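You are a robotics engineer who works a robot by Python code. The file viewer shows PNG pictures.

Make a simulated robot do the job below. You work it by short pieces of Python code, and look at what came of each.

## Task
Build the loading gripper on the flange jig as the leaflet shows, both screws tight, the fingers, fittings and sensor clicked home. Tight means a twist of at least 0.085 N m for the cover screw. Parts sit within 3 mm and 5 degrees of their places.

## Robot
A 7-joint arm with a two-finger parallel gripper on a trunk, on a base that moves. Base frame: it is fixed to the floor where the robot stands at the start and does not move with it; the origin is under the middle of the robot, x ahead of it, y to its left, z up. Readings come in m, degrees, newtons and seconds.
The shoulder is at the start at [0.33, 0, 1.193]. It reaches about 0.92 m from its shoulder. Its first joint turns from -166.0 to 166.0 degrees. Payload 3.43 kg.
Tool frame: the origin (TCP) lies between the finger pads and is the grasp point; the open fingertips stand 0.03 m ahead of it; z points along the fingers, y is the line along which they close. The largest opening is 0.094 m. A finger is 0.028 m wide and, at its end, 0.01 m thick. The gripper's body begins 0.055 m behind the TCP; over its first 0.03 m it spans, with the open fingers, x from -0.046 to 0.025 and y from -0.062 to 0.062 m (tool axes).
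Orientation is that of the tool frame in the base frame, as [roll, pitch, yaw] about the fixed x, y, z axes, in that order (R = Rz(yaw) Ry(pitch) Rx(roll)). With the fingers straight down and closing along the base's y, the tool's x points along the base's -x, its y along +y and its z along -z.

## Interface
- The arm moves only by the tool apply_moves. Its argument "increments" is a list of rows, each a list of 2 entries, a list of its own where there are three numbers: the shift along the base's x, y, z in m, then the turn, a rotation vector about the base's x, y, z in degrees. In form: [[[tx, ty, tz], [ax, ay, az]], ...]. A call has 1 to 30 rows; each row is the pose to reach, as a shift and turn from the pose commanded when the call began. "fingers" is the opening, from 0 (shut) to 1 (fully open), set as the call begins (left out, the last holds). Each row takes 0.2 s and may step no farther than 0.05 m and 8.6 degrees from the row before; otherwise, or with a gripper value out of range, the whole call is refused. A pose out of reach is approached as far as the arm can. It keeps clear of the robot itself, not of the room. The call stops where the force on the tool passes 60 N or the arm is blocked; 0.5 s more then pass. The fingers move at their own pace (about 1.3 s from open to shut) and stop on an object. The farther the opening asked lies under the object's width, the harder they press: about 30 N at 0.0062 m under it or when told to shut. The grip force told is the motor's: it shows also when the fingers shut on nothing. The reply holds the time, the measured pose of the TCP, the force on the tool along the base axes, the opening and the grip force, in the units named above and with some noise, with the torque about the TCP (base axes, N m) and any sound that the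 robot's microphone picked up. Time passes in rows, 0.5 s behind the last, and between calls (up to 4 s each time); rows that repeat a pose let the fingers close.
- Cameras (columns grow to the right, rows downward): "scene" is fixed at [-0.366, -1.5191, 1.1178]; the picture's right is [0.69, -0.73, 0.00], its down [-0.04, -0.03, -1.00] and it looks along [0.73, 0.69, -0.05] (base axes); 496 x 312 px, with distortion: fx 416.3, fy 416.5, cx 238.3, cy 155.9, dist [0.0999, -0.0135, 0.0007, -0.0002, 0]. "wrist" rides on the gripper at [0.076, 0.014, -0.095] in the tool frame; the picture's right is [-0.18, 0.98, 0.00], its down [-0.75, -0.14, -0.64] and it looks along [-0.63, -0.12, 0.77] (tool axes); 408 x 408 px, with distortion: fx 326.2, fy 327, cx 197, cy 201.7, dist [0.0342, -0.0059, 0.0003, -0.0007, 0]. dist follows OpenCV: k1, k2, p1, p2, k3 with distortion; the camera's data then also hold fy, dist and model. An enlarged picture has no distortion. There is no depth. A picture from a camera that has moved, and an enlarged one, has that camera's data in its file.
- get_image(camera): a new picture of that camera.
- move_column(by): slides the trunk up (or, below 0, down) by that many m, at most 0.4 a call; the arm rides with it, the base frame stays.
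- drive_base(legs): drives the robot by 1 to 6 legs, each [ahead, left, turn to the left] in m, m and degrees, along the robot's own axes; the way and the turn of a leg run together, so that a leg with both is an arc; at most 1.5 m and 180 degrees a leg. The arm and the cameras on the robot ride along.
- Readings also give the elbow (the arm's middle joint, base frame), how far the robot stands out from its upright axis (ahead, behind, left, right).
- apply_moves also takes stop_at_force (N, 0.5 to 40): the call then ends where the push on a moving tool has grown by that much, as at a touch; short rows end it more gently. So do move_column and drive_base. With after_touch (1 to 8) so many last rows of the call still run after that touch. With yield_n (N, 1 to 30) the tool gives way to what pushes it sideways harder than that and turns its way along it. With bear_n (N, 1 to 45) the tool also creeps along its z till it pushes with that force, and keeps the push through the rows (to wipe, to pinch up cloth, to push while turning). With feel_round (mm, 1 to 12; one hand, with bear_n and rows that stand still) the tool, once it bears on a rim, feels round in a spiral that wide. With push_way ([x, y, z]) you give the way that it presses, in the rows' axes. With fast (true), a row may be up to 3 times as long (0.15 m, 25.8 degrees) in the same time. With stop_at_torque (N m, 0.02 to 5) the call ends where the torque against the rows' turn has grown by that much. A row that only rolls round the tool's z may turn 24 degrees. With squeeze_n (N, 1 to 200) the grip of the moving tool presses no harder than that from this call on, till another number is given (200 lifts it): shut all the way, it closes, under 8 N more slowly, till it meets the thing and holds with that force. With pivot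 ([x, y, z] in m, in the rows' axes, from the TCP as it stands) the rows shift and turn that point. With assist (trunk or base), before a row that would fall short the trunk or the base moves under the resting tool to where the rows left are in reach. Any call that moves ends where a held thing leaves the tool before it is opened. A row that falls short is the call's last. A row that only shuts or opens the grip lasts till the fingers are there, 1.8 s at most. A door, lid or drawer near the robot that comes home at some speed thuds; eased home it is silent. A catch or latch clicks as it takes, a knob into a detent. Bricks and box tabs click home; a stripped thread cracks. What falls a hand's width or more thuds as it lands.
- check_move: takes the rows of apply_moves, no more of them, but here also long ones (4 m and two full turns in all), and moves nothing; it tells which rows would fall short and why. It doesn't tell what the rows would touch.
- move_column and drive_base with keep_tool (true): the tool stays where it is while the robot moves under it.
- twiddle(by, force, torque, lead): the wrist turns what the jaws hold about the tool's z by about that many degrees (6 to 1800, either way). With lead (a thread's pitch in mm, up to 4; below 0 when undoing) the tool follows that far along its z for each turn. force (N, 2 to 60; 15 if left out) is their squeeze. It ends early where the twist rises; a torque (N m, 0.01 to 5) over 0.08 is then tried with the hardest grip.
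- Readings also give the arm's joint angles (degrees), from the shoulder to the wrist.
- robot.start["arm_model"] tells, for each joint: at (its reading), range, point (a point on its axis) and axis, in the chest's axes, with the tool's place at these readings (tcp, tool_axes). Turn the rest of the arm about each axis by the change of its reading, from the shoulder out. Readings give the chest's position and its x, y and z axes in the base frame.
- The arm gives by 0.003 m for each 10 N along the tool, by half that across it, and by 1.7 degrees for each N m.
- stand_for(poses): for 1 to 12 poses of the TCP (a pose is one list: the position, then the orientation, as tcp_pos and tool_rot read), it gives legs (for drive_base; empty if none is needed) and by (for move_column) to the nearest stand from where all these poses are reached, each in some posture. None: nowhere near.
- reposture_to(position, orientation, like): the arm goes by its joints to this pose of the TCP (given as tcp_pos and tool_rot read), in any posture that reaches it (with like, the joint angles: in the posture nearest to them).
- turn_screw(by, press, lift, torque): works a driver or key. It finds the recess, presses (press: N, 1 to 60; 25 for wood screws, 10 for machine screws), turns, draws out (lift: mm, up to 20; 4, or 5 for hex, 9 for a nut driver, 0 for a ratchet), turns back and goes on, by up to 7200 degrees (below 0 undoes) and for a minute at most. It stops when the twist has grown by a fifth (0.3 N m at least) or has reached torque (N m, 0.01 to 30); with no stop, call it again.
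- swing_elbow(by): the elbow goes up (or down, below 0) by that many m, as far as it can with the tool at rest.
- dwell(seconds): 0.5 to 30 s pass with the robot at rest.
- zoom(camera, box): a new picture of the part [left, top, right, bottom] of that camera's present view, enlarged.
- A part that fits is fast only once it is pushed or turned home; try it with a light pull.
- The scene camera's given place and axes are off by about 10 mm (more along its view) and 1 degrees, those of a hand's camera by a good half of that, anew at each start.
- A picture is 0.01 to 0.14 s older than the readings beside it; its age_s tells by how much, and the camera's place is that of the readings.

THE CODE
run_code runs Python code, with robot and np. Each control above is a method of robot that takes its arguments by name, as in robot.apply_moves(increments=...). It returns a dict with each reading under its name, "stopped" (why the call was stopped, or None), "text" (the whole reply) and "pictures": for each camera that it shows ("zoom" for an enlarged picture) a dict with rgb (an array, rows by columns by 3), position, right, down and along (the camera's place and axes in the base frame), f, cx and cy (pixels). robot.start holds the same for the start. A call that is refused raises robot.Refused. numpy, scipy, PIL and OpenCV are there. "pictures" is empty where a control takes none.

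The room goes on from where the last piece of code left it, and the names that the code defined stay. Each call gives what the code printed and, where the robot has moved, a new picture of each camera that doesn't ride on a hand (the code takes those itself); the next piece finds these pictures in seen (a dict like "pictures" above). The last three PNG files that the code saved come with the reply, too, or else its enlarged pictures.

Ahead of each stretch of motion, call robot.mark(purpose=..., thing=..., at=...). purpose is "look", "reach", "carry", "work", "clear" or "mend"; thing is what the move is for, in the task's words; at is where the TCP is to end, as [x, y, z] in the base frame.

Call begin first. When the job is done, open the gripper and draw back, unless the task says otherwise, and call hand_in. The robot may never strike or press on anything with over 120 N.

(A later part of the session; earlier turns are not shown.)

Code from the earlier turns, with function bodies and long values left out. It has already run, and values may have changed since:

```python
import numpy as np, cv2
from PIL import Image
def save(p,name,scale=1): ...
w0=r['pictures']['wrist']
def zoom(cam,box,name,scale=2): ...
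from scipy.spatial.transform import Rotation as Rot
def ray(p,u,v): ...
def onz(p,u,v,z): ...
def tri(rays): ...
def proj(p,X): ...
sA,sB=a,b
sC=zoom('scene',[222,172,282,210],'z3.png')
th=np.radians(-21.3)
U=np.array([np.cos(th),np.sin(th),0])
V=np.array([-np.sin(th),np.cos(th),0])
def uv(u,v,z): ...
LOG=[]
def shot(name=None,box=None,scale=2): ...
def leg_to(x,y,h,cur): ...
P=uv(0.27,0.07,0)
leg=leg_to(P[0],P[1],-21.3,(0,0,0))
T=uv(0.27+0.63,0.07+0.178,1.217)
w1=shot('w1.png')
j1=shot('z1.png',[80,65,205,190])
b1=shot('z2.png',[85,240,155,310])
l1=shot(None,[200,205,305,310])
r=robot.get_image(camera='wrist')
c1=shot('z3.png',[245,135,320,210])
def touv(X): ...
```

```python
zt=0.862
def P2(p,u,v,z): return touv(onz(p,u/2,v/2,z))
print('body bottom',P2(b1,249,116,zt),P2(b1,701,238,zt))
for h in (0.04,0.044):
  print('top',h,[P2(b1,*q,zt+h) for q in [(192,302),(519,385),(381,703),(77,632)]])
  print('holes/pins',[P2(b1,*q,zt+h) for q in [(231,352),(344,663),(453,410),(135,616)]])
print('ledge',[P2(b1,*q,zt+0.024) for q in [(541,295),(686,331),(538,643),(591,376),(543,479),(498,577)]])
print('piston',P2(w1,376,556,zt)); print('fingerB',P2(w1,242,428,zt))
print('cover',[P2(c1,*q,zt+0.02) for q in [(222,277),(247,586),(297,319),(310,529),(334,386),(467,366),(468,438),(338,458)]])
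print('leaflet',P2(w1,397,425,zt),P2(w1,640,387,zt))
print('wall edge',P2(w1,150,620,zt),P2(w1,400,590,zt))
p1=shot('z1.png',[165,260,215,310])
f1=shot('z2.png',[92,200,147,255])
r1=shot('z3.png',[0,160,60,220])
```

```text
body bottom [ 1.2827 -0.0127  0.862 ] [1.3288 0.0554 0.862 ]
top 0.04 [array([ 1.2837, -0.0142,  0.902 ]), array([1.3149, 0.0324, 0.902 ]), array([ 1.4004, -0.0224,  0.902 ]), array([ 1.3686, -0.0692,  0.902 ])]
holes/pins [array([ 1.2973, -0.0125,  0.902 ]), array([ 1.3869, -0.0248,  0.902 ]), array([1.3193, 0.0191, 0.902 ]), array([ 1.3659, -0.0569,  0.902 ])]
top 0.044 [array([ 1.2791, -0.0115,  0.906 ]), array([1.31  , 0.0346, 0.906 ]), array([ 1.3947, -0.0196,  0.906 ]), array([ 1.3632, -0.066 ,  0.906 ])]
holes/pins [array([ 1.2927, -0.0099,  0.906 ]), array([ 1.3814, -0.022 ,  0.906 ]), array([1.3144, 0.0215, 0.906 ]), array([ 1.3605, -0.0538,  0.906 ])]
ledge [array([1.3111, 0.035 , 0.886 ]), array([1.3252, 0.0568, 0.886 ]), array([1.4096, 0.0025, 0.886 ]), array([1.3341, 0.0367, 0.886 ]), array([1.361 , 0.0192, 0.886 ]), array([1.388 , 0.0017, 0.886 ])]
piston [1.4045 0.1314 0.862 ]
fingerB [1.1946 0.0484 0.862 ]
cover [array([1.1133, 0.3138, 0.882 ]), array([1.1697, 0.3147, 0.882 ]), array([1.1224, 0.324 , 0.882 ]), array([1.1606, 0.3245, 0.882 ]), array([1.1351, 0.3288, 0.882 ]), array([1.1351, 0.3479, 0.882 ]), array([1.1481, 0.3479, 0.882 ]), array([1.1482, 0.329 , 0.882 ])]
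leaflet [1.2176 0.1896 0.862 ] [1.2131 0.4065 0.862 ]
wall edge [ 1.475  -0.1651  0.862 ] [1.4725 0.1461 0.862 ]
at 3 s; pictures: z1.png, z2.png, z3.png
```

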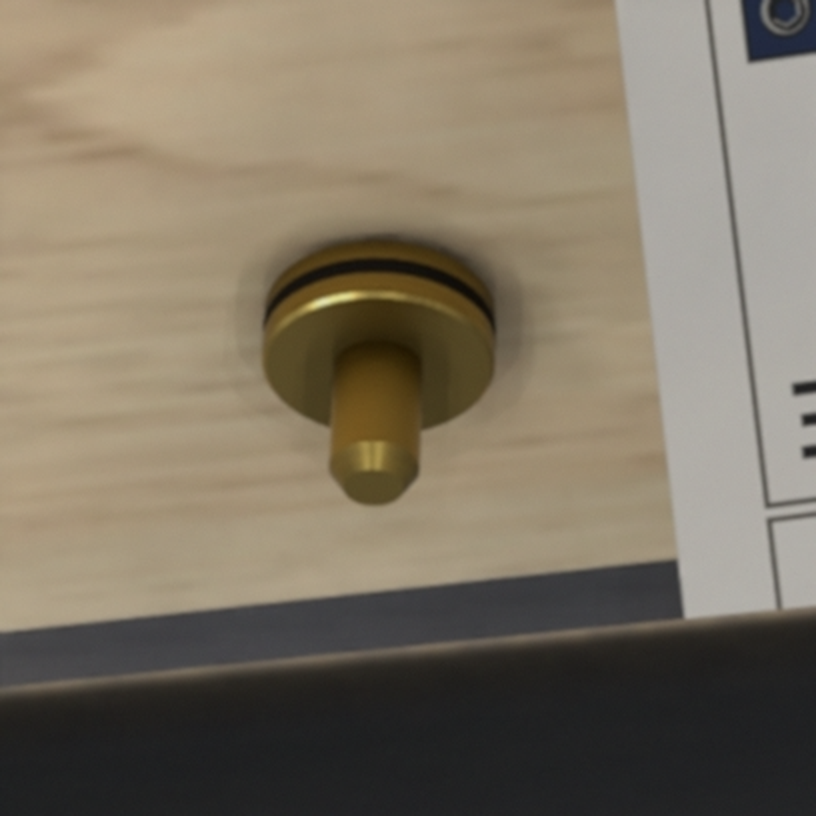

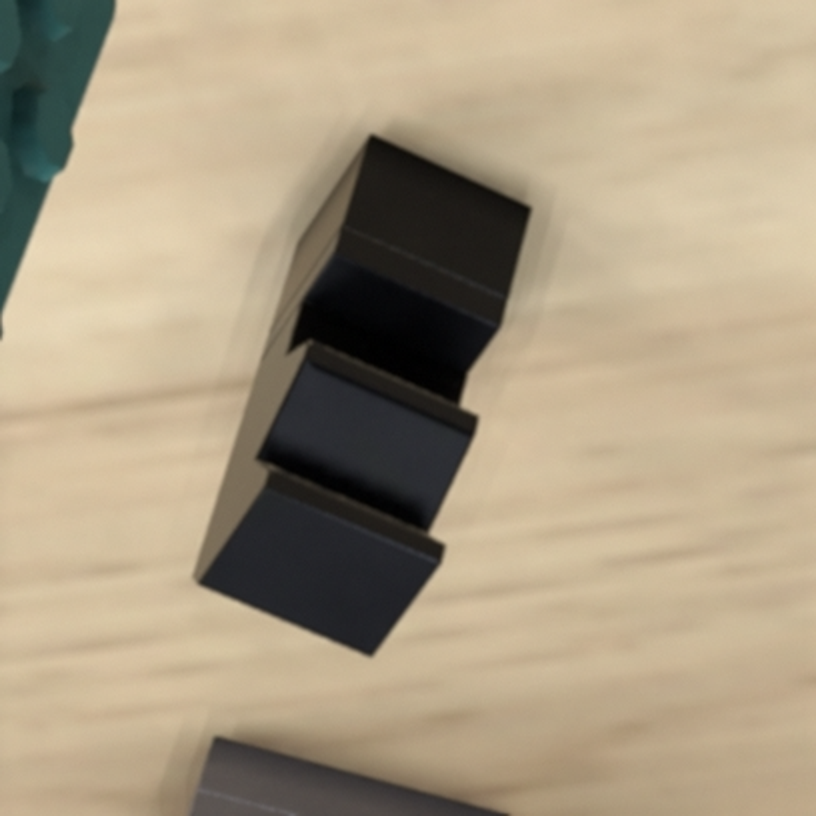

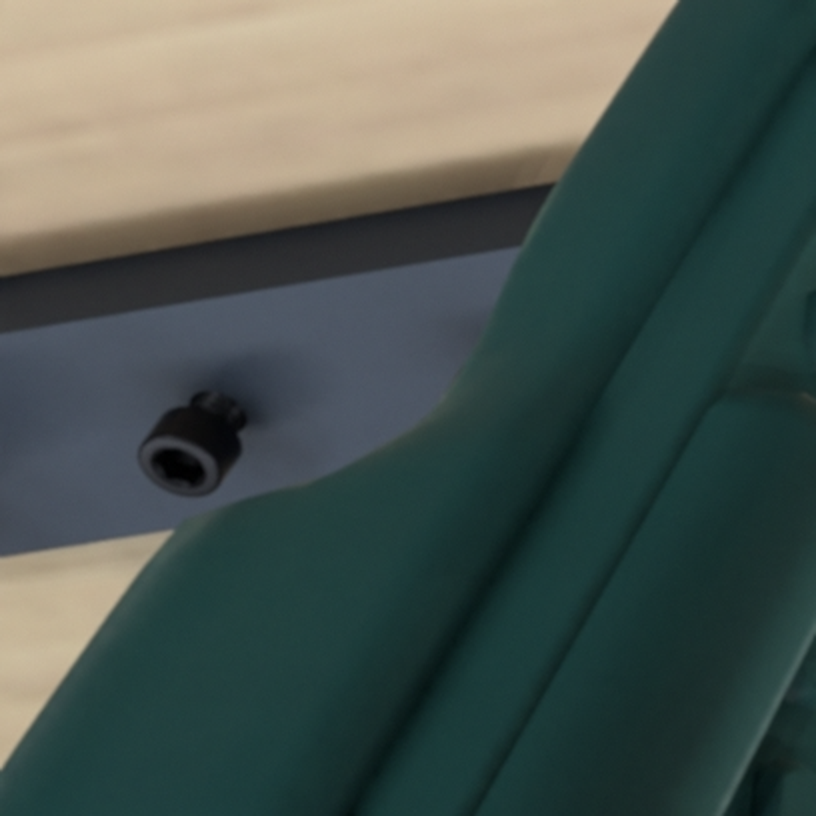

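```python
from scipy.optimize import least_squares
AM=robot.start['arm_model']
AT=np.array(AM['at']);RG=np.array(AM['range']);PT=np.array(AM['point']);AX=np.array(AM['axis']);AX=AX/np.linalg.norm(AX,axis=1)[:,None]
def fk(q,allp=False):
    R=np.eye(3);t=np.zeros(3);ps=[]
    for i in range(7):
        ps.append(R@PT[i]+t)
        Ri=Rot.from_rotvec(AX[i]*np.radians(q[i]-AT[i])).as_matrix()
        t=t+R@(PT[i]-Ri@PT[i]);R=R@Ri
    p=R@np.array(AM['tcp'])+t;Rt=R@np.array(AM['tool_axes']).T
    return (p,Rt,ps) if allp else (p,Rt)
def Rpsi(psi): return Rot.from_euler('xyz',[180,0,180+psi],degrees=True).as_matrix()
def ik(p,R,q0):
    def f(q):
        pp,RR=fk(q)
        return np.r_[(pp-p)*1000,Rot.from_matrix(RR@R.T).as_rotvec()*200,0.003*(q-q0)]
    s=least_squares(f,np.clip(q0,RG[:,0]+3.1,RG[:,1]-3.1),bounds=(RG[:,0]+3,RG[:,1]-3))
    return s.x,np.linalg.norm(s.fun[:6])
tg={'jig0':(1.048,0.137,0.95,0),'jig90':(1.048,0.137,0.93,-90),'jigHi':(1.048,0.137,1.08,-90),'jig180':(1.01,0.137,0.95,-180),'body':(1.342,-0.018,0.92,-213),'piston':(1.41,0.131,0.92,-90),'pistonHi':(1.41,0.131,0.98,-90),'jawA':(0.93,0.67,0.91,-60),'fingA':(1.0,0.68,0.93,-60),'jawB':(0.98,-0.235,0.91,-90),'cover':(1.14,0.363,0.905,-90),'rack':(1.1,-0.2,0.92,-90)}
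for us,vs,zs in [(0.79,0.12,1.193),(0.80,0.10,1.25),(0.78,0.15,1.25)]:
    print(us,vs,zs)
    for n,(u,v,z,psi) in tg.items():
        q,e=ik(np.array([u-us,v-vs,z-zs]),Rpsi(psi),np.array([23,80,-60,100,-69,90,0.]))
        print('  ',n,np.round(q),round(e,1),np.round(fk(q,True)[2][3]+[us,vs,zs],2))
sc=seen['scene']
for px in [(321,150),(328,150)]:
    o,d=ray(sc,*px); t=(1.48-o@U)/(d@U); print('pillar',touv(o+t*d))
print('fin',P2(sA,392,172,zt),'plate',P2(sA,548,200,zt),P2(sA,105,230,zt))
for px in [(260,133),(303,133)]:
    o,d=ray(sc,*px)
    for v in (0.19,0.61): t=(v-o@V)/(d@V); print('leaflet top',px,touv(o+t*d))
```

```text
0.79 0.12 1.193
   jig0 [  62.   87.  -96.  138.  -96.   88. -104.] 0.0 [ 1.   -0.19  1.17]
   jig90 [  63.   82.  -97.  137. -101.   91.  -15.] 0.0 [ 0.99 -0.19  1.14]
   jigHi [ 56.  83. -67. 136. -79. 111. -10.] 0.0 [ 1.02 -0.17  1.16]
   jig180 [  51.  121. -118.  144.  -91.   49.   85.] 2.0 [ 1.02 -0.11  1.37]
   body [  53.   78.  -84.   72. -103.   92.   51.] 0.0 [ 1.04 -0.15  1.12]
   piston [ 31.  82. -88.  56. -98.  87. -65.] 0.0 [ 1.13 -0.04  1.14]
   pistonHi [ 31.  87. -85.  57. -95.  92. -64.] 0.0 [ 1.13 -0.04  1.18]
   jawA [ -36.   80.  -88.   72. -100.   89.  -11.] 0.0 [1.06 0.37 1.13]
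   fingA [-34.  82. -87.  64. -98.  89. -22.] 0.0 [1.07 0.36 1.15]
   jawB [ 117.   87. -100.  110.  -96.   81.  -96.] 0.0 [ 0.65 -0.23  1.17]
   cover [  20.   78.  -93.  105. -102.   91.   -4.] 0.0 [1.14 0.03 1.11]
   rack [ 98.  84. -96. 102. -97.  86. -86.] 0.0 [ 0.78 -0.25  1.15]
0.8 0.1 1.25
   jig0 [  54.   91. -110.  137. -104.   76.  -96.] 0.0 [ 1.05 -0.18  1.25]
   jig90 [  58.   81. -108.  136. -109.   84.   -9.] 0.0 [ 1.02 -0.19  1.18]
   jigHi [ 56.  82. -78. 139. -87. 104.  -7.] 0.0 [ 1.04 -0.18  1.2 ]
   jig180 [  65.   65. -100.  144. -113.  105.   79.] 0.0 [ 0.98 -0.18  1.09]
   body [  53.   73.  -87.   74. -107.   89.   54.] 0.0 [ 1.04 -0.16  1.14]
   piston [  29.   78.  -91.   56. -100.   83.  -62.] 0.0 [ 1.13 -0.04  1.17]
   pistonHi [ 30.  82. -88.  59. -98.  88. -61.] 0.0 [ 1.14 -0.05  1.2 ]
   jawA [ -41.   76.  -90.   64. -103.   84.  -14.] 0.0 [1.05 0.36 1.16]
   fingA [ -39.   78.  -89.   56. -101.   84.  -25.] 0.0 [1.06 0.36 1.17]
   jawB [ 115.   90. -112.  111.  -99.   70.  -92.] 0.0 [ 0.67 -0.25  1.23]
   cover [  17.   74.  -97.  102. -108.   87.   -3.] 0.0 [1.15 0.03 1.14]
   rack [  97.   85. -105.  103.  -99.   77.  -82.] 0.0 [ 0.79 -0.27  1.21]
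0.78 0.15 1.25
   jig0 [  64.   92. -110.  134. -102.   74. -109.] 0.0 [ 0.97 -0.17  1.25]
   jig90 [  67.   84. -108.  133. -107.   81.  -22.] 0.0 [ 0.96 -0.17  1.2 ]
   jigHi [ 66.  81. -78. 136. -88. 105. -20.] 0.0 [ 0.96 -0.17  1.2 ]
   jig180 [  75.   70. -101.  141. -111.   99.   66.] 0.0 [ 0.91 -0.17  1.12]
   body [  53.   75.  -86.   64. -105.   87.   45.] 0.0 [ 1.03 -0.11  1.15]
   piston [ 30.  78. -90.  49. -99.  83. -71.] 0.0 [ 1.11 -0.    1.17]
   pistonHi [ 32.  83. -88.  52. -97.  87. -69.] 0.0 [ 1.11 -0.01  1.2 ]
   jawA [ -32.   75.  -91.   77. -105.   85.  -11.] 0.0 [1.06 0.37 1.15]
   fingA [ -29.   77.  -90.   69. -102.   86.  -21.] 0.0 [1.08 0.36 1.17]
   jawB [ 113.   86. -108.  101.  -98.   74. -101.] 0.0 [ 0.67 -0.2   1.21]
   cover [  25.   74.  -99.  104. -107.   86.   -9.] 0.0 [1.12 0.04 1.15]
   rack [  96.   83. -102.   93.  -98.   79.  -92.] 0.0 [ 0.78 -0.22  1.19]
pillar [1.48   0.169  1.0451]
pillar [1.48   0.113  1.0469]
fin [1.425  0.2872 0.862 ] plate [1.4278 0.1896 0.862 ] [1.2382 0.1841 0.862 ]
leaflet top (260, 133) [1.1446 0.19   1.1298]
leaflet top (260, 133) [1.3702 0.61   1.1327]
leaflet top (303, 133) [1.3862 0.19   1.1302]
leaflet top (303, 133) [1.6702 0.61   1.1332]
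at 3 s; pictures: none, as the robot has not moved
```

```python
ps=[robot.get_image(camera='wrist')['pictures']['wrist'] for i in range(6)]
for p in ps: print(p['position'],p['along'],p['right'],p['age_s'])
print([ (p['position'],p['along']) for p in LOG[:4]])
```

```text
[ 0.8613 -0.0564  1.3103] [ 0.545  -0.3386 -0.767 ] [0.5288 0.8487 0.0011] 0.025
[ 0.8613 -0.0564  1.3103] [ 0.545  -0.3386 -0.767 ] [0.5288 0.8487 0.0011] 0.025
[ 0.8613 -0.0564  1.3103] [ 0.545  -0.3386 -0.767 ] [0.5288 0.8487 0.0011] 0.025
[ 0.8613 -0.0564  1.3103] [ 0.545  -0.3386 -0.767 ] [0.5288 0.8487 0.0011] 0.025
[ 0.8613 -0.0564  1.3103] [ 0.545  -0.3386 -0.767 ] [0.5288 0.8487 0.0011] 0.025
[ 0.8613 -0.0564  1.3103] [ 0.545  -0.3386 -0.767 ] [0.5288 0.8487 0.0011] 0.025
[(array([ 0.8613, -0.0564,  1.3103]), array([ 0.545 , -0.3386, -0.767 ])), (array([ 0.8613, -0.0564,  1.3103]), array([ 0.545 , -0.3386, -0.767 ])), (array([ 0.8613, -0.0564,  1.3103]), array([ 0.545 , -0.3386, -0.767 ])), (array([ 0.8613, -0.0564,  1.3103]), array([ 0.545 , -0.3386, -0.767 ]))]
at 3 s; pictures: none, as the robot has not moved
```

```python
STOP=1
for p in LOG: p['stop']=1
last={'tcp_pos':[0.9269,-0.0968,1.2163],'tool_rot':[180.0,0.0,158.7]}
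READ={1:last}
def shot(name=None,box=None,scale=2):
    r=robot.get_image(camera='wrist') if box is None else robot.zoom(camera='wrist',box=[float(x) for x in box])
    p=r['pictures']['wrist' if box is None else 'zoom']
    p['stop']=STOP; p['id']=len(LOG); LOG.append(p)
    if name: save(p,name,scale)
    return p
def done(r,quiet=False):
    global last,STOP,FULL
    last=r; STOP+=1; READ[STOP]={k:v for k,v in r.items() if k!='pictures'}
    if not quiet:
        p=touv(np.array(r['tcp_pos'])); e=r['tool_rot']
        print(f"[stop {STOP}] t={r['time_s']} uvz={p} rot={e} psi={((e[2]-158.7+360)%360)-360:.1f} F={r['force']} T={r['ft_torque']} gap={r['finger_gap']} grip={r['grip_force']}\n   q={r['joint angles']} elbow={touv(np.array(r['elbow']))} stopped={r['stopped']}")
        known=('time_s','tcp_pos','tool_rot','force:','ft_torque','finger_gap','grip_force','joint angles','elbow','trunk travel','robot x','stands out','chest')
        for l in r['text'].split('\n'):
            if not l.startswith(known): print('   >>',l)
    return r
def look(X,half=34,name=None,scale=2):
    "zoom centred on the bench point X (u,v,z)"
    full=robot.get_image(camera='wrist')['pictures']['wrist']
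    c=proj(corr(full),uv(*X))[0]
    c=np.clip(c,half,408-half)
    return shot(name,[c[0]-half,c[1]-half,c[0]+half,c[1]+half],scale)
def corr(p): return p
jA=look((1.048,0.169,0.894)); jB=look((1.048,0.104,0.894))
jc=[look((u,v,0.875)) for u in (1.0,1.1) for v in (0.072,0.2)]
P=uv(0.44,0.15,0)
leg=leg_to(P[0],P[1],-21.3,(0.2785,-0.0334,-21.3)); print(leg)
robot.mark(purpose='reach',thing='gripper body',at=[float(x) for x in uv(1.07,0.328,1.216)])
r=done(robot.drive_base(legs=[leg])); print(r['text'])
w2=shot('w2.png')
```

```text
[0.16839140201962713, 0.07995301931463282, 0.0]
[stop 2] t=5.2 uvz=[1.0683 0.3287 1.2169] rot=[180.0, 0.0, 158.7] psi=-360.0 F=[-0.3, -1.0, 0.7] T=[-0.02, 0.02, 0.0] gap=0.0939 grip=0.1
   q=[23.3, 99.9, -59.9, 109.2, -69.1, 114.2, -86.9] elbow=[1.112  0.035  1.2751] stopped=None
time_s: 5.2
tcp_pos: [1.1147, -0.0818, 1.2169]
tool_rot: [180.0, 0.0, 158.7]
force: [-0.3, -1.0, 0.7]
ft_torque: [-0.02, 0.02, 0.0]
finger_gap: 0.0939
grip_force: 0.1
joint angles: [23.3, 99.9, -59.9, 109.2, -69.1, 114.2, -86.9]
elbow: [1.0488, -0.3713, 1.2751]
trunk travel left (down, up): [-0.388, 0.222]
robot x, y, heading: [0.459, -0.0203, -21.6]
stands out: [0.769, 0.45, 0.341, 0.342]
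chest position: [0.7695, -0.1389, 1.1928]
chest axes: [[0.9317, -0.3632, -0.0004], [0.3632, 0.9317, -0.0001], [0.0004, 0.0, 1.0]]
at 5 s; pictures: scene, w2.png
```

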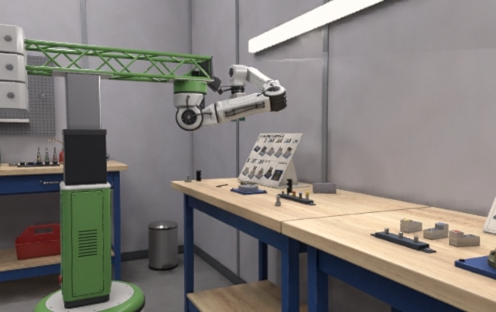

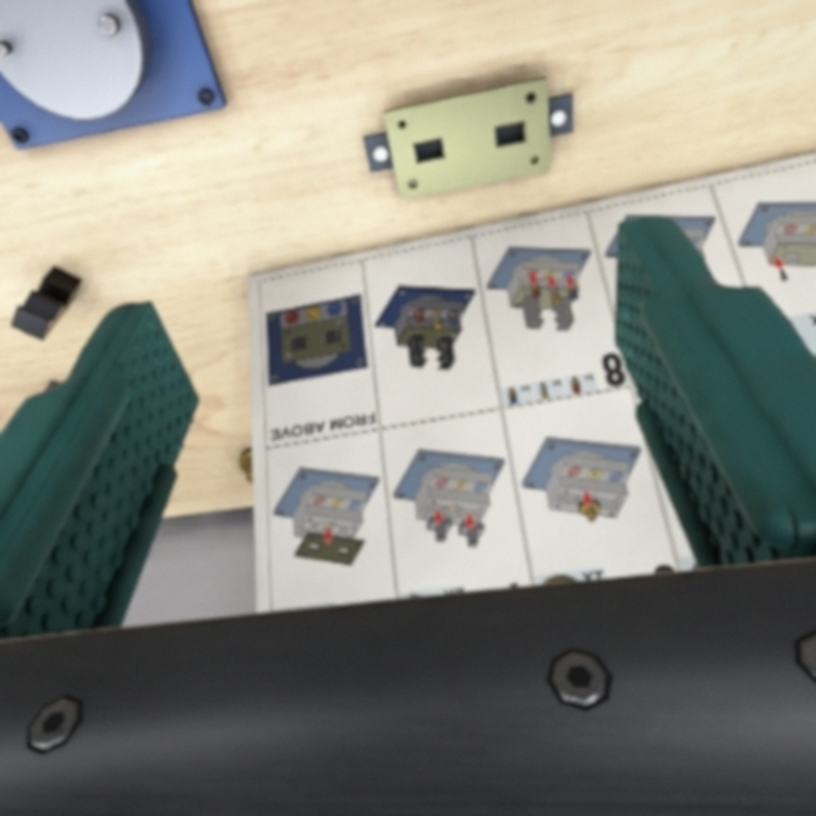

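```python
def flip(p,name,s=2.5): Image.fromarray(p['rgb'][::-1,::-1]).resize((int(408*s),int(408*s)),Image.LANCZOS).save(name)
flip(shot(None,[190,212,260,282]),'z1.png')
flip(shot(None,[130,222,200,292]),'z2.png')
flip(shot(None,[238,118,322,202]),'z3.png')
```

```text
at 5 s; pictures: z1.png, z2.png, z3.png
```

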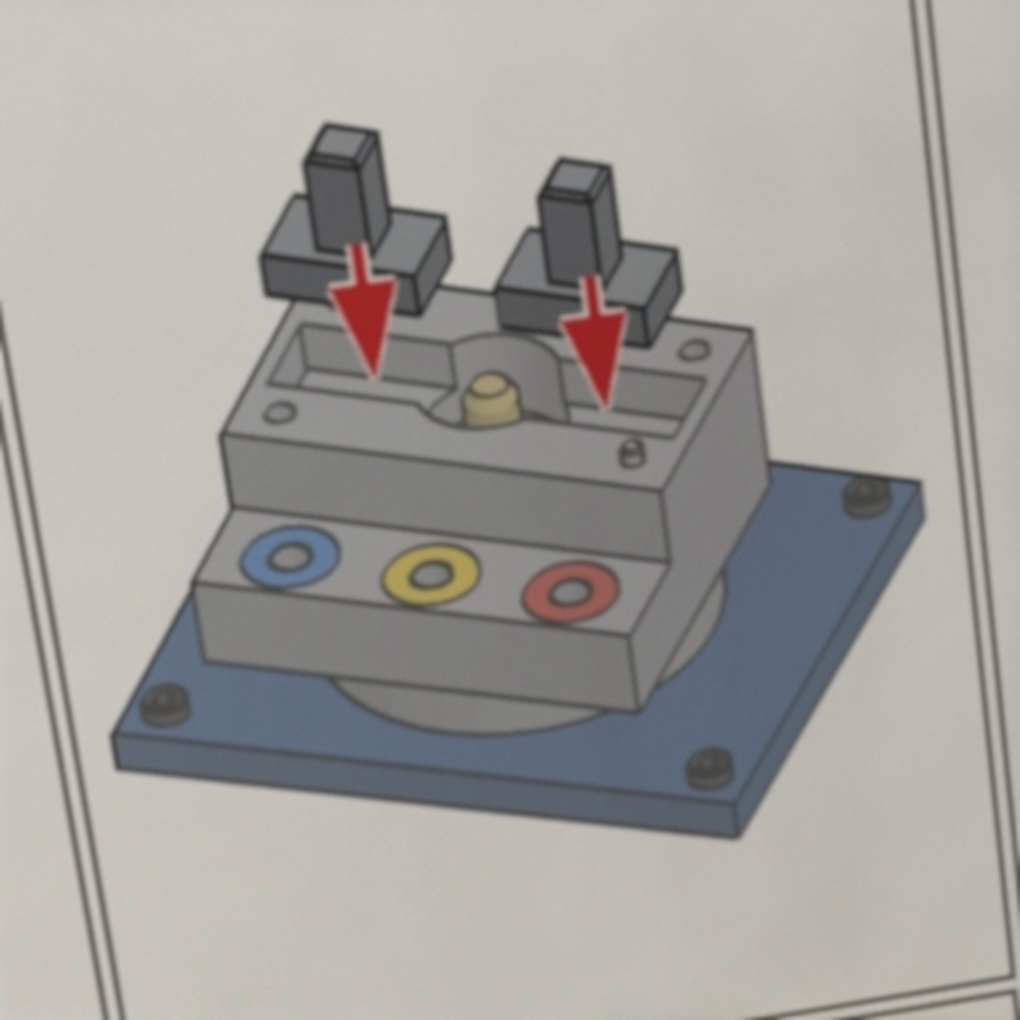

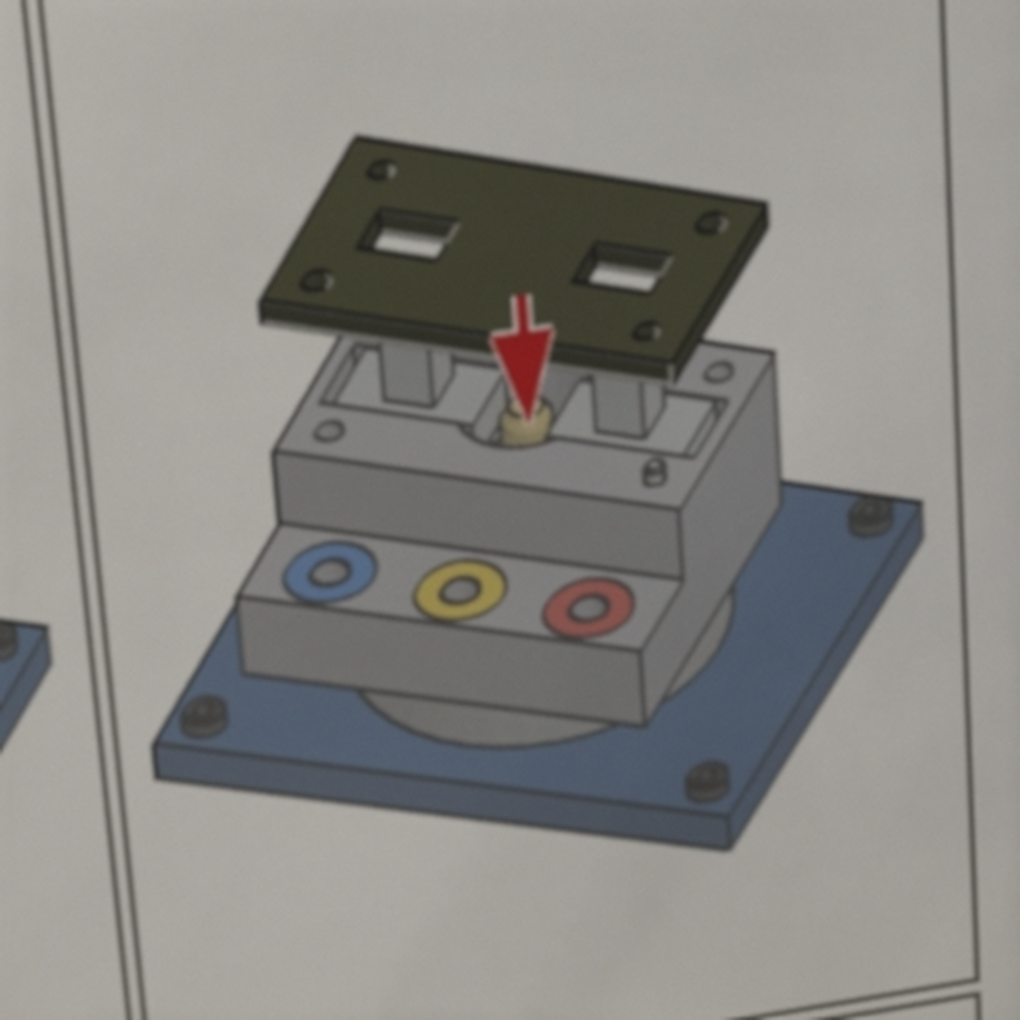

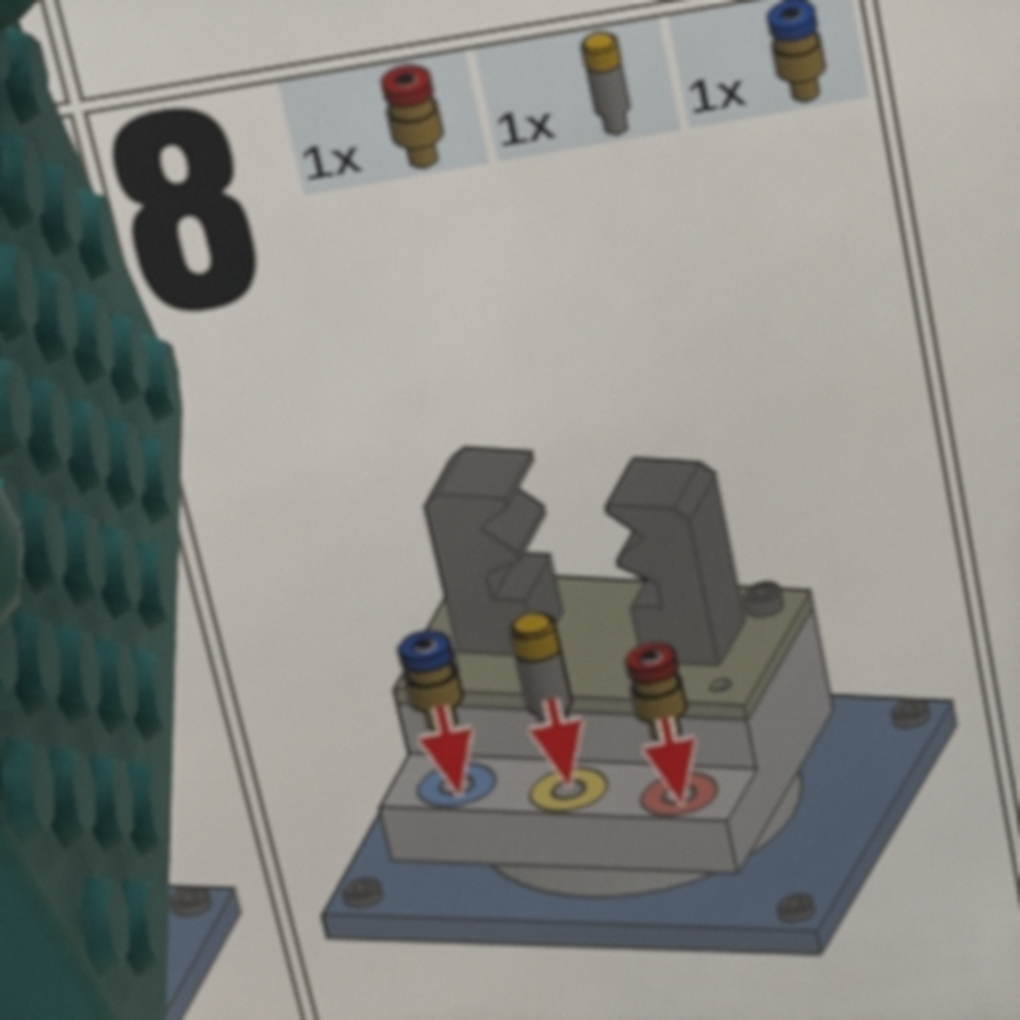

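```python
flip(shot(None,[258,205,326,273]),'z1.png')
flip(shot(None,[180,128,246,194]),'z2.png')
c2=shot('z3.png',[178,15,292,129])
```

```text
at 5 s; pictures: z1.png, z2.png, z3.png
```

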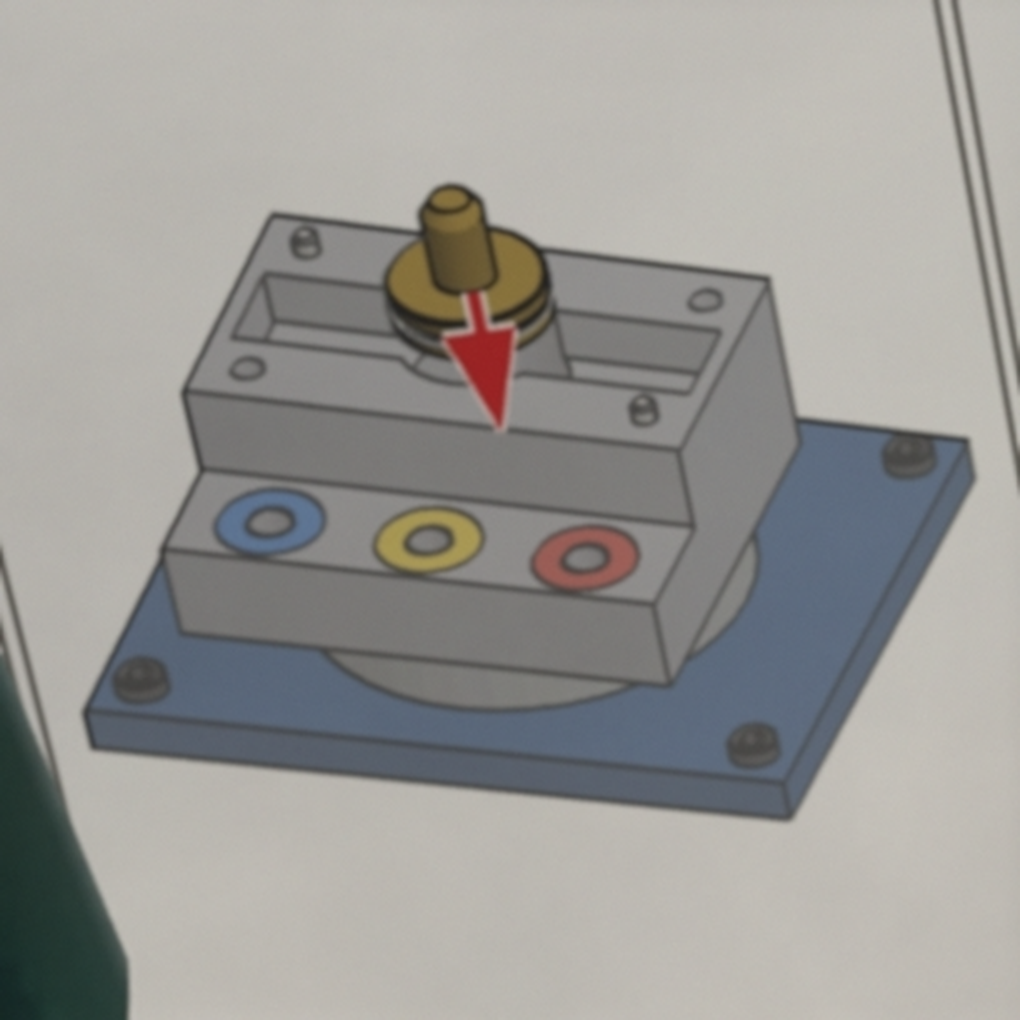

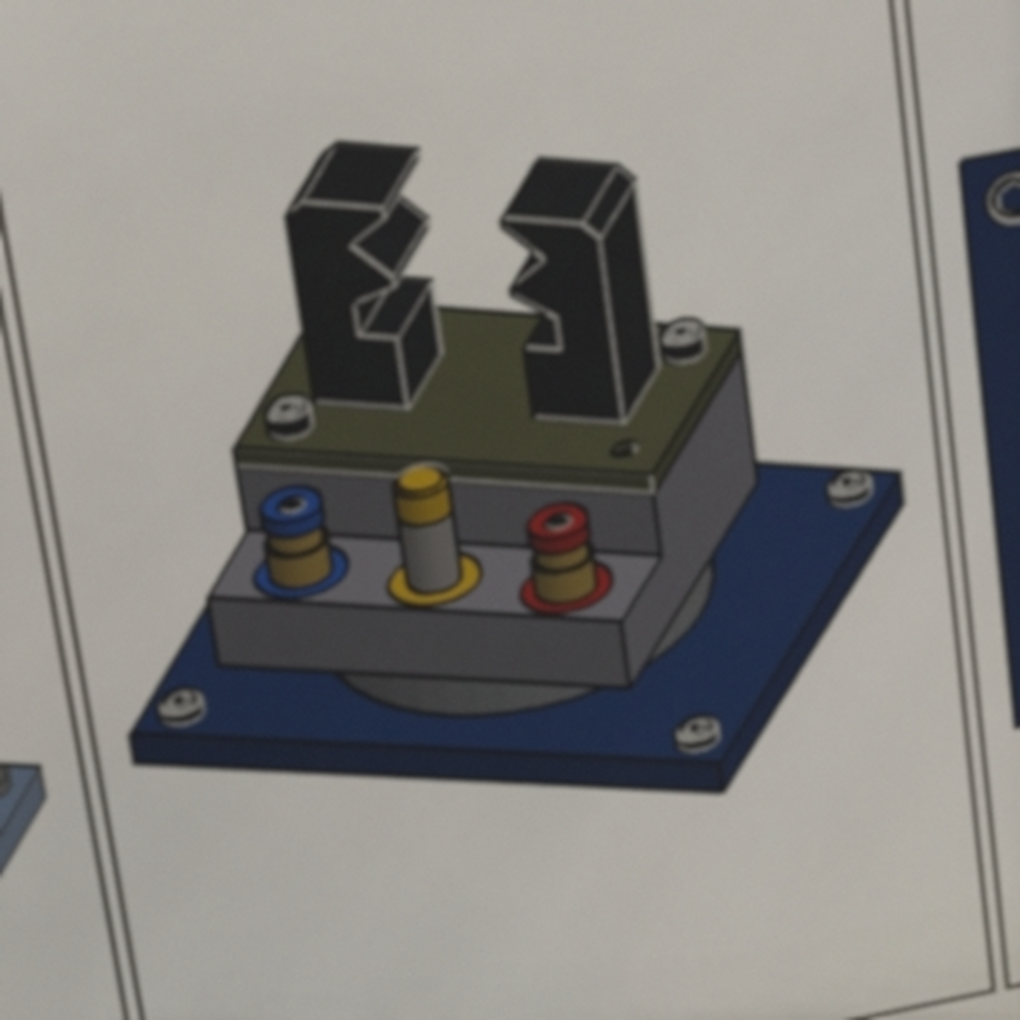

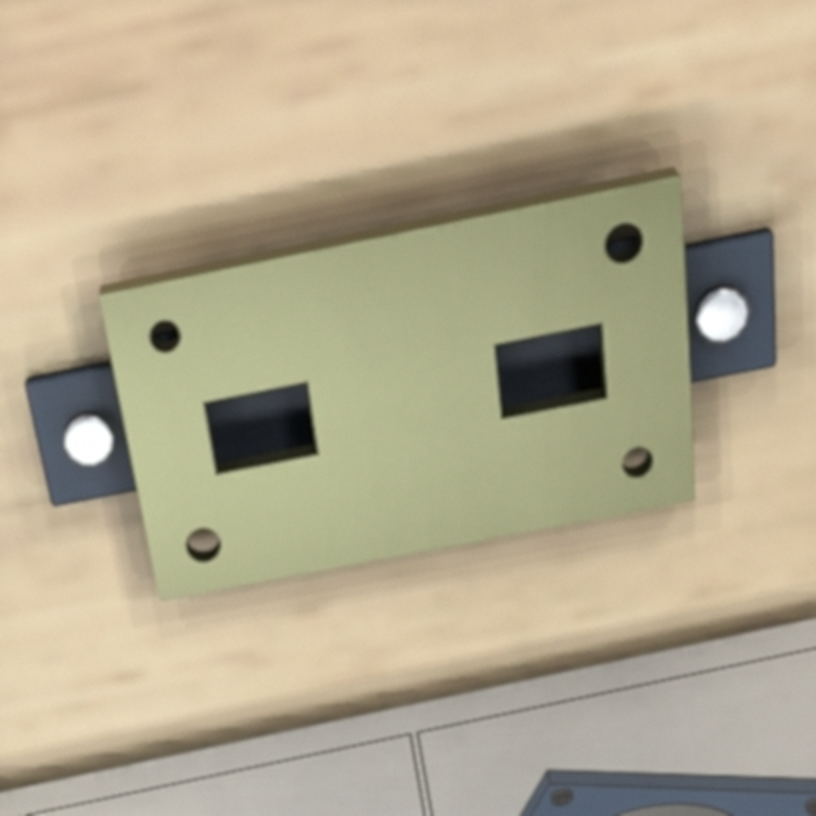

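```python
from scipy.interpolate import PchipInterpolator
j2=shot(None,[0,0,68,68]); j2b=shot(None,[60,10,128,78]); j2c=shot(None,[0,30,68,98]); f2=shot(None,[0,115,68,183])
tipL=shot(None,[40,140,120,220]); tipR=shot(None,[295,100,385,190])
RB=Rot.from_rotvec([0,0,th]).as_matrix()      # bench -> base
def Rtool(psi,tilt=None):
    R=Rot.from_euler('xyz',[180,0,180+psi],degrees=True).as_matrix()
    if tilt is not None: R=Rot.from_rotvec(np.radians(tilt)).as_matrix()@R
    return R            # in bench axes
def meas():
    return touv(np.array(last['tcp_pos'])), RB.T@Rot.from_euler('xyz',last['tool_rot'],degrees=True).as_matrix()
CP,CR=meas(); PSI=0.0; TILT=np.zeros(3)      # commanded pose (bench axes)
def plan(wps,vmax=0.04,wmax=8.2,minrows=2,start=None):
    "wps: (u,v,z,psi[,tilt]) ; smooth rows through them"
    s0=np.r_[CP,PSI,TILT] if start is None else start
    W=np.array([s0]+[np.r_[w[:4],(w[4] if len(w)>4 else np.zeros(3))] for w in wps],float)
    d=np.maximum(np.linalg.norm(np.diff(W[:,:3],axis=0),axis=1)/vmax,np.linalg.norm(np.diff(W[:,3:],axis=0),axis=1)/wmax)+1e-6
    d=np.maximum(d,0.3*np.sqrt(d)*2) if len(d)>1 else d
    s=np.r_[0,np.cumsum(d)]
    f=PchipInterpolator(s,W,axis=0)
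    ss=np.linspace(0,s[-1],600); Q=f(ss)
    c=np.r_[0,np.cumsum(np.maximum(np.linalg.norm(np.diff(Q[:,:3],axis=0),axis=1)/vmax,np.linalg.norm(np.diff(Q[:,3:],axis=0),axis=1)/wmax)+1e-9)]
    L=c[-1]; n=max(minrows,int(np.ceil(L)))
    while True:
        w=np.minimum(1,np.minimum((np.arange(n)+0.6)/1.8,(n-np.arange(n)-0.5)/2.2))
        if w.sum()>=L: break
        n+=1
    cc=np.cumsum(w)/w.sum()*L
    return f(np.interp(cc,c,ss))
def rows_of(Q):
    out=[]
    for q in Q:
        R=Rtool(q[3],q[4:7])
        out.append([[float(x) for x in RB@(q[:3]-CP)],[float(x) for x in RB@np.degrees(Rot.from_matrix(R@CR.T).as_rotvec())]])
    return out
def run(Q,quiet=False,**kw):
    global CP,CR,PSI,TILT
    Q=np.array(Q)
    r=robot.apply_moves(increments=rows_of(Q),**kw)
    done(r,quiet)
    q=Q[-1]; CP=q[:3].copy(); PSI=float(q[3]); TILT=q[4:7].copy(); CR=Rtool(PSI,TILT)
    mp,mR=meas()
    if not quiet: print('   meas-cmd mm',np.round((mp-CP)*1000,1),'deg',np.round(np.degrees(Rot.from_matrix(mR@CR.T).as_rotvec()),2),'rows',len(Q))
    return r
def go(wps,hold=0,vmax=0.04,wmax=8.2,minrows=2,**kw):
    Q=plan(wps,vmax,wmax,minrows)
    if hold: Q=np.vstack([Q]+[Q[-1:]]*hold)
    assert len(Q)<=30,len(Q)
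    return run(Q,**kw)
def chk(wps,**kw):
    Q=plan(wps,**kw); print(len(Q),'rows:',robot.check_move(increments=rows_of(Q))['text'])
def mark(purpose,thing,X): robot.mark(purpose=purpose,thing=thing,at=[float(x) for x in uv(*X[:3])])
print(CP)
wp=[(1.085,0.185,1.0,-100)]
chk(wp)
```

```text
[1.0683 0.3287 1.2169]
15 rows: every row is in reach
at 5 s; pictures: scene, 060_zoom.png, 061_zoom.png, 062_zoom.png
```

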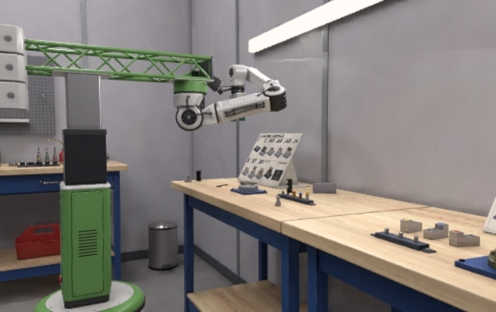

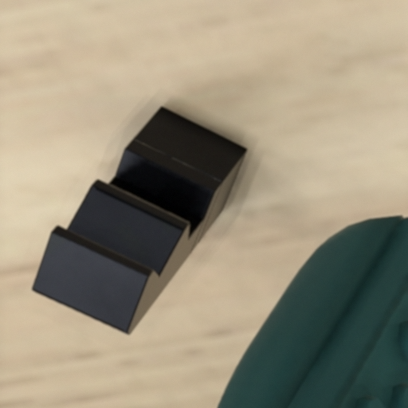

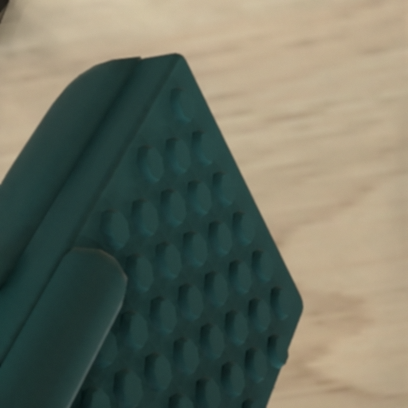

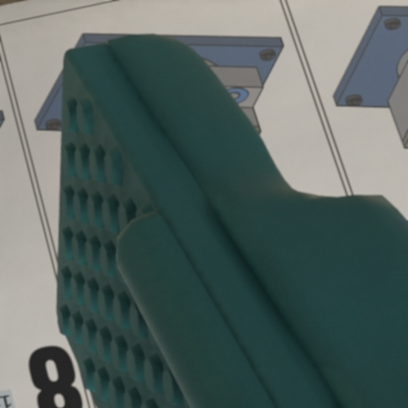

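```python
mark('reach','gripper body',wp[0])
go(wp)
w3=shot('w3.png')
j3=look((1.048,0.137,0.89),half=110,name='z1.png')
```

```text
[stop 3] t=8.6 uvz=[1.0847 0.1844 0.9995] rot=[-180.0, 0.0, 58.5] psi=-100.2 F=[-0.6, 1.4, -0.1] T=[0.02, 0.04, 0.01] gap=0.0939 grip=0.1
   q=[55.8, 99.1, -93.7, 127.6, -85.1, 81.5, -8.6] elbow=[ 1.0032 -0.1306  1.2512] stopped=None
   >> joints allow a turn about the tool's z of: [180.0, -160.0]
   meas-cmd mm [-0.3 -0.6 -0.5] deg [ 0.   0.  -0.2] rows 15
at 9 s; pictures: scene, w3.png, z1.png
```

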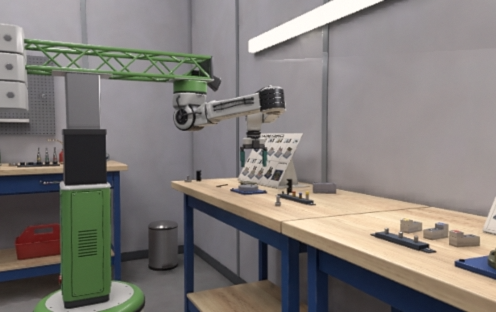

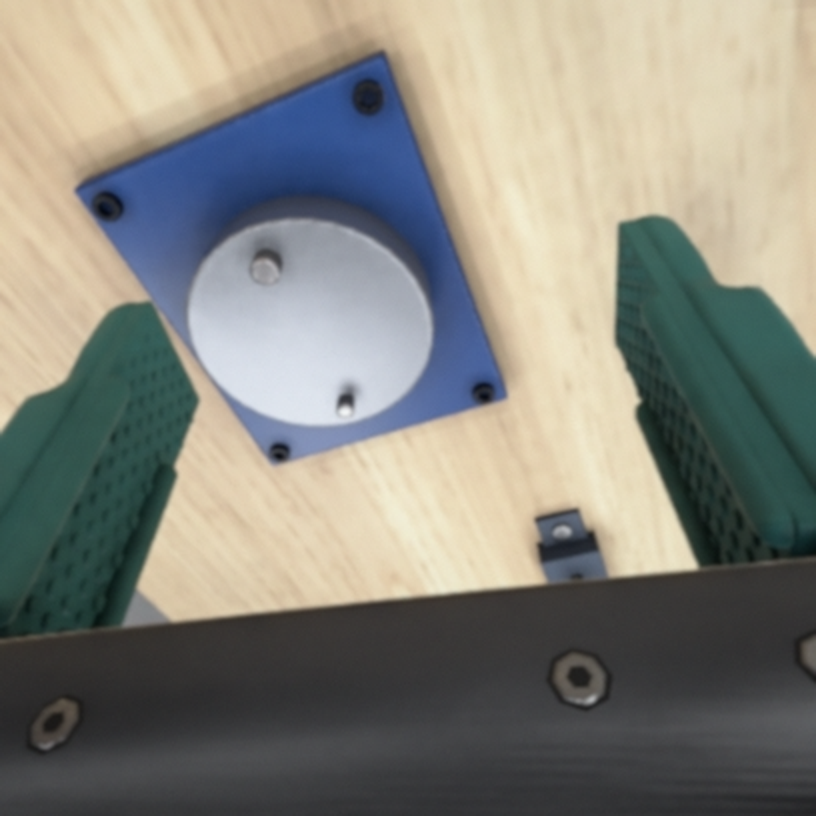

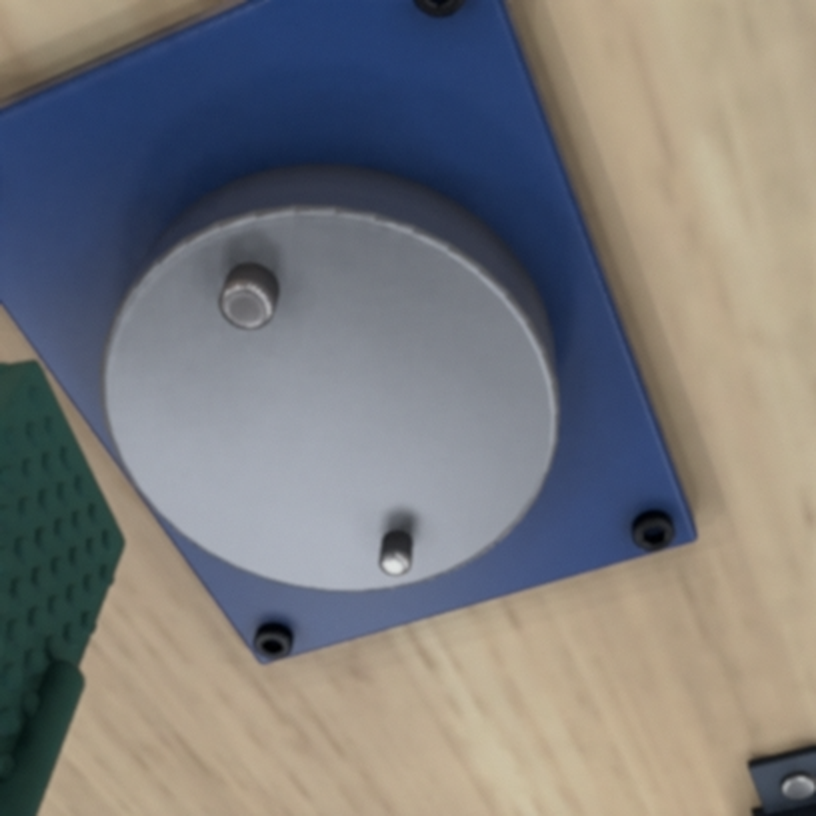

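```python
from PIL import ImageDraw
def tiles(half=68,ymax=330):
    out=[]
    for y in np.arange(0,ymax-half,2*half-20):
        for x in np.linspace(0,408-2*half,4):
            out.append(shot(None,[x,y,x+2*half,y+2*half]))
    return out
T3=tiles()
def px_zoom(c,half=34): 
    c=np.clip(np.array(c,float),half,408-half); return shot(None,[c[0]-half,c[1]-half,c[0]+half,c[1]+half])
z3={n:px_zoom(np.array(c)/2) for n,c in dict(big=(265,268),small=(345,406),bFL=(368,97),bBL=(107,207),bFR=(484,394),bBR=(279,452),rk1=(562,532)).items()}
def sheet(items,name,w=50,cell=340,cols=3):
    "items: (label,pic,(x,y) in pic px). crop +-w px, ticks give pic px"
    rows=(len(items)+cols-1)//cols
    S=Image.new('RGB',(cols*cell,rows*cell)); 
    for i,it in enumerate(items):
        lab,p,c=it[:3]; ww=it[3] if len(it)>3 else w
        k=cell/(2*ww)
        M=np.array([[k,0,-k*c[0]+cell/2-0.5],[0,k,-k*c[1]+cell/2-0.5]])
        im=cv2.warpAffine(p['rgb'],M,(cell,cell),flags=cv2.INTER_CUBIC).astype(float)
        lo,hi=np.percentile(im,0.5),np.percentile(im,99.5); im=np.clip((im-lo)/(hi-lo+1),0,1)**0.6*255
        I=Image.fromarray(im.astype(np.uint8)); D=ImageDraw.Draw(I)
        h=cell/2-0.5
        D.line([h-5,h,h+5,h],fill=(255,0,0)); D.line([h,h-5,h,h+5],fill=(255,0,0))
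        if len(it)>4:
            for poly in it[4]:
                pp=(np.array(poly)-c)*k+h
                for q in pp: D.point([q[0],q[1]],fill=(0,255,0))
        D.text((3,3),f'{i} {lab}',fill=(255,255,0))
        S.paste(I,((i%cols)*cell,(i//cols)*cell))
    S.save(name)
def p2p(src,xy,dst):
    o,d=ray(src,*xy); return proj(dst,o+d)[0]
items=[(n,z3[n],p2p(w3,np.array(c)/2-0.25,z3[n])) for n,c in dict(big=(265,268),small=(345,406),bFL=(368,97),bBL=(107,207),bFR=(484,394),bBR=(279,452)).items()]
sheet(items,'z1.png',w=70)
for it in items: print(it[0],it[2])
print({k:v for k,v in z3['big'].items() if k!='rgb'})
```

```text
big [201.8549 202.2426]
small [201.9247 202.5659]
bFL [202.4064 201.5379]
bBL [201.552  202.5223]
bFR [202.6357 202.4883]
bBR [201.7577 202.6002]
{'position': array([ 1.1279, -0.1639,  1.0947]), 'right': array([ 0.7415, -0.671 ,  0.0017]), 'down': array([-0.515 , -0.5675,  0.6424]), 'along': array([-0.4301, -0.4772, -0.7663]), 'f': 1964.2, 'cx': 590.6, 'cy': 609.2, 'age_s': 0.019, 'stop': 3, 'id': 42}
at 9 s; pictures: z1.png
```

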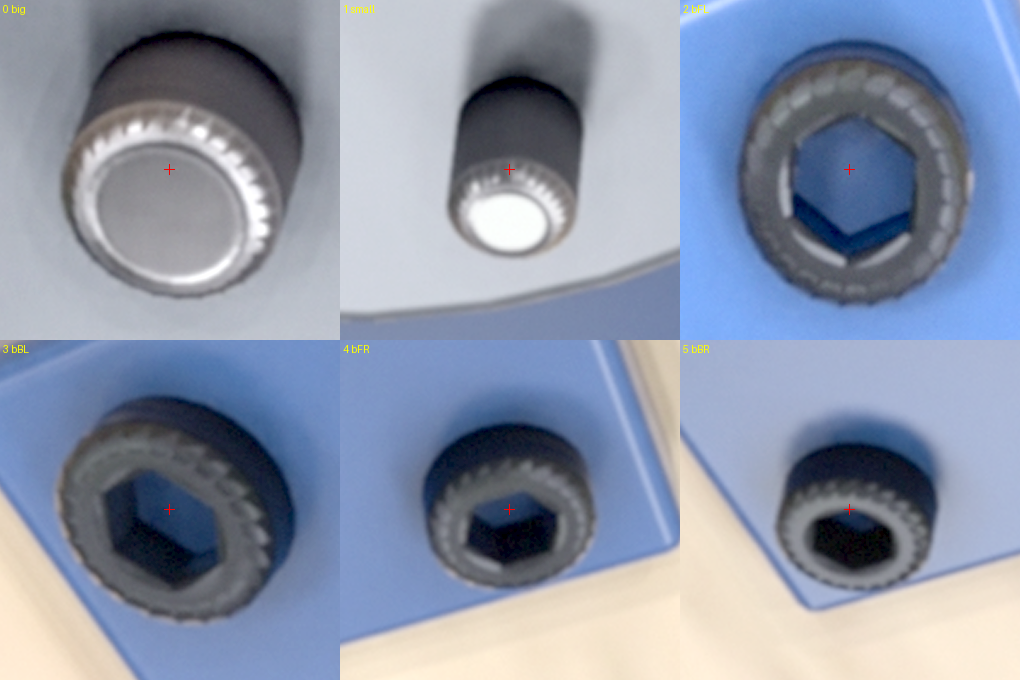

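```python
OBS=[]  # (landmark, pic, x, y)
SHEET={}
_sheet=sheet
def sheet(items,name,w=50,cell=340,cols=3):
    SHEET[name]=(items,w,cell,cols); _sheet(items,name,w,cell,cols)
def pick(name,pts,add=True,suffix=''):
    items,w,cell,cols=SHEET[name]; out=[]
    for (X,Y) in pts:
        i=int(Y//cell)*cols+int(X//cell); it=items[i]; ww=it[3] if len(it)>3 else w
        k=cell/(2*ww); xy=np.array(it[2])+(np.array([X%cell,Y%cell])-(cell/2-0.5))/k
        out.append((it[0].split('@')[0]+suffix,it[1],xy[0],xy[1]))
    if add: OBS.extend(out)
    return out
SHEET['z1.png']=(items,70,340,3)
pick('z1.png',[(168,209),(506,223),(854,188),(165,528),(511,532),(853,539)])
G=dict(big=(1.0484,0.1693,0.8975),small=(1.0483,0.1041,0.8975),bFL=(1.0,0.2,0.876),bBL=(1.097,0.2,0.876),bFR=(1.0,0.073,0.876),bBR=(1.097,0.073,0.876))
c1px=dict(big=(551,470),small=(267,523),bFL=(645,184),bBL=(742,585),bFR=(75,294),bBR=(234,669))
src=dict(big=jA,small=jB,bFR=jc[0],bFL=jc[1],bBR=jc[2],bBL=jc[3])
items=[(n+'@1',src[n],p2p(j1,np.array(c)/2-0.25,src[n])) for n,c in c1px.items()]
items+=[(n+'@2',s,p2p(w2,np.array(c)/2-0.25,s)) for n,s,c in [('big',j2,(107,24)),('bBL',j2b,(206,96)),('bBR',j2c,(20,135))]]
sheet(items,'z1.png',w=36)
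```

```text
at 9 s; pictures: z1.png
```

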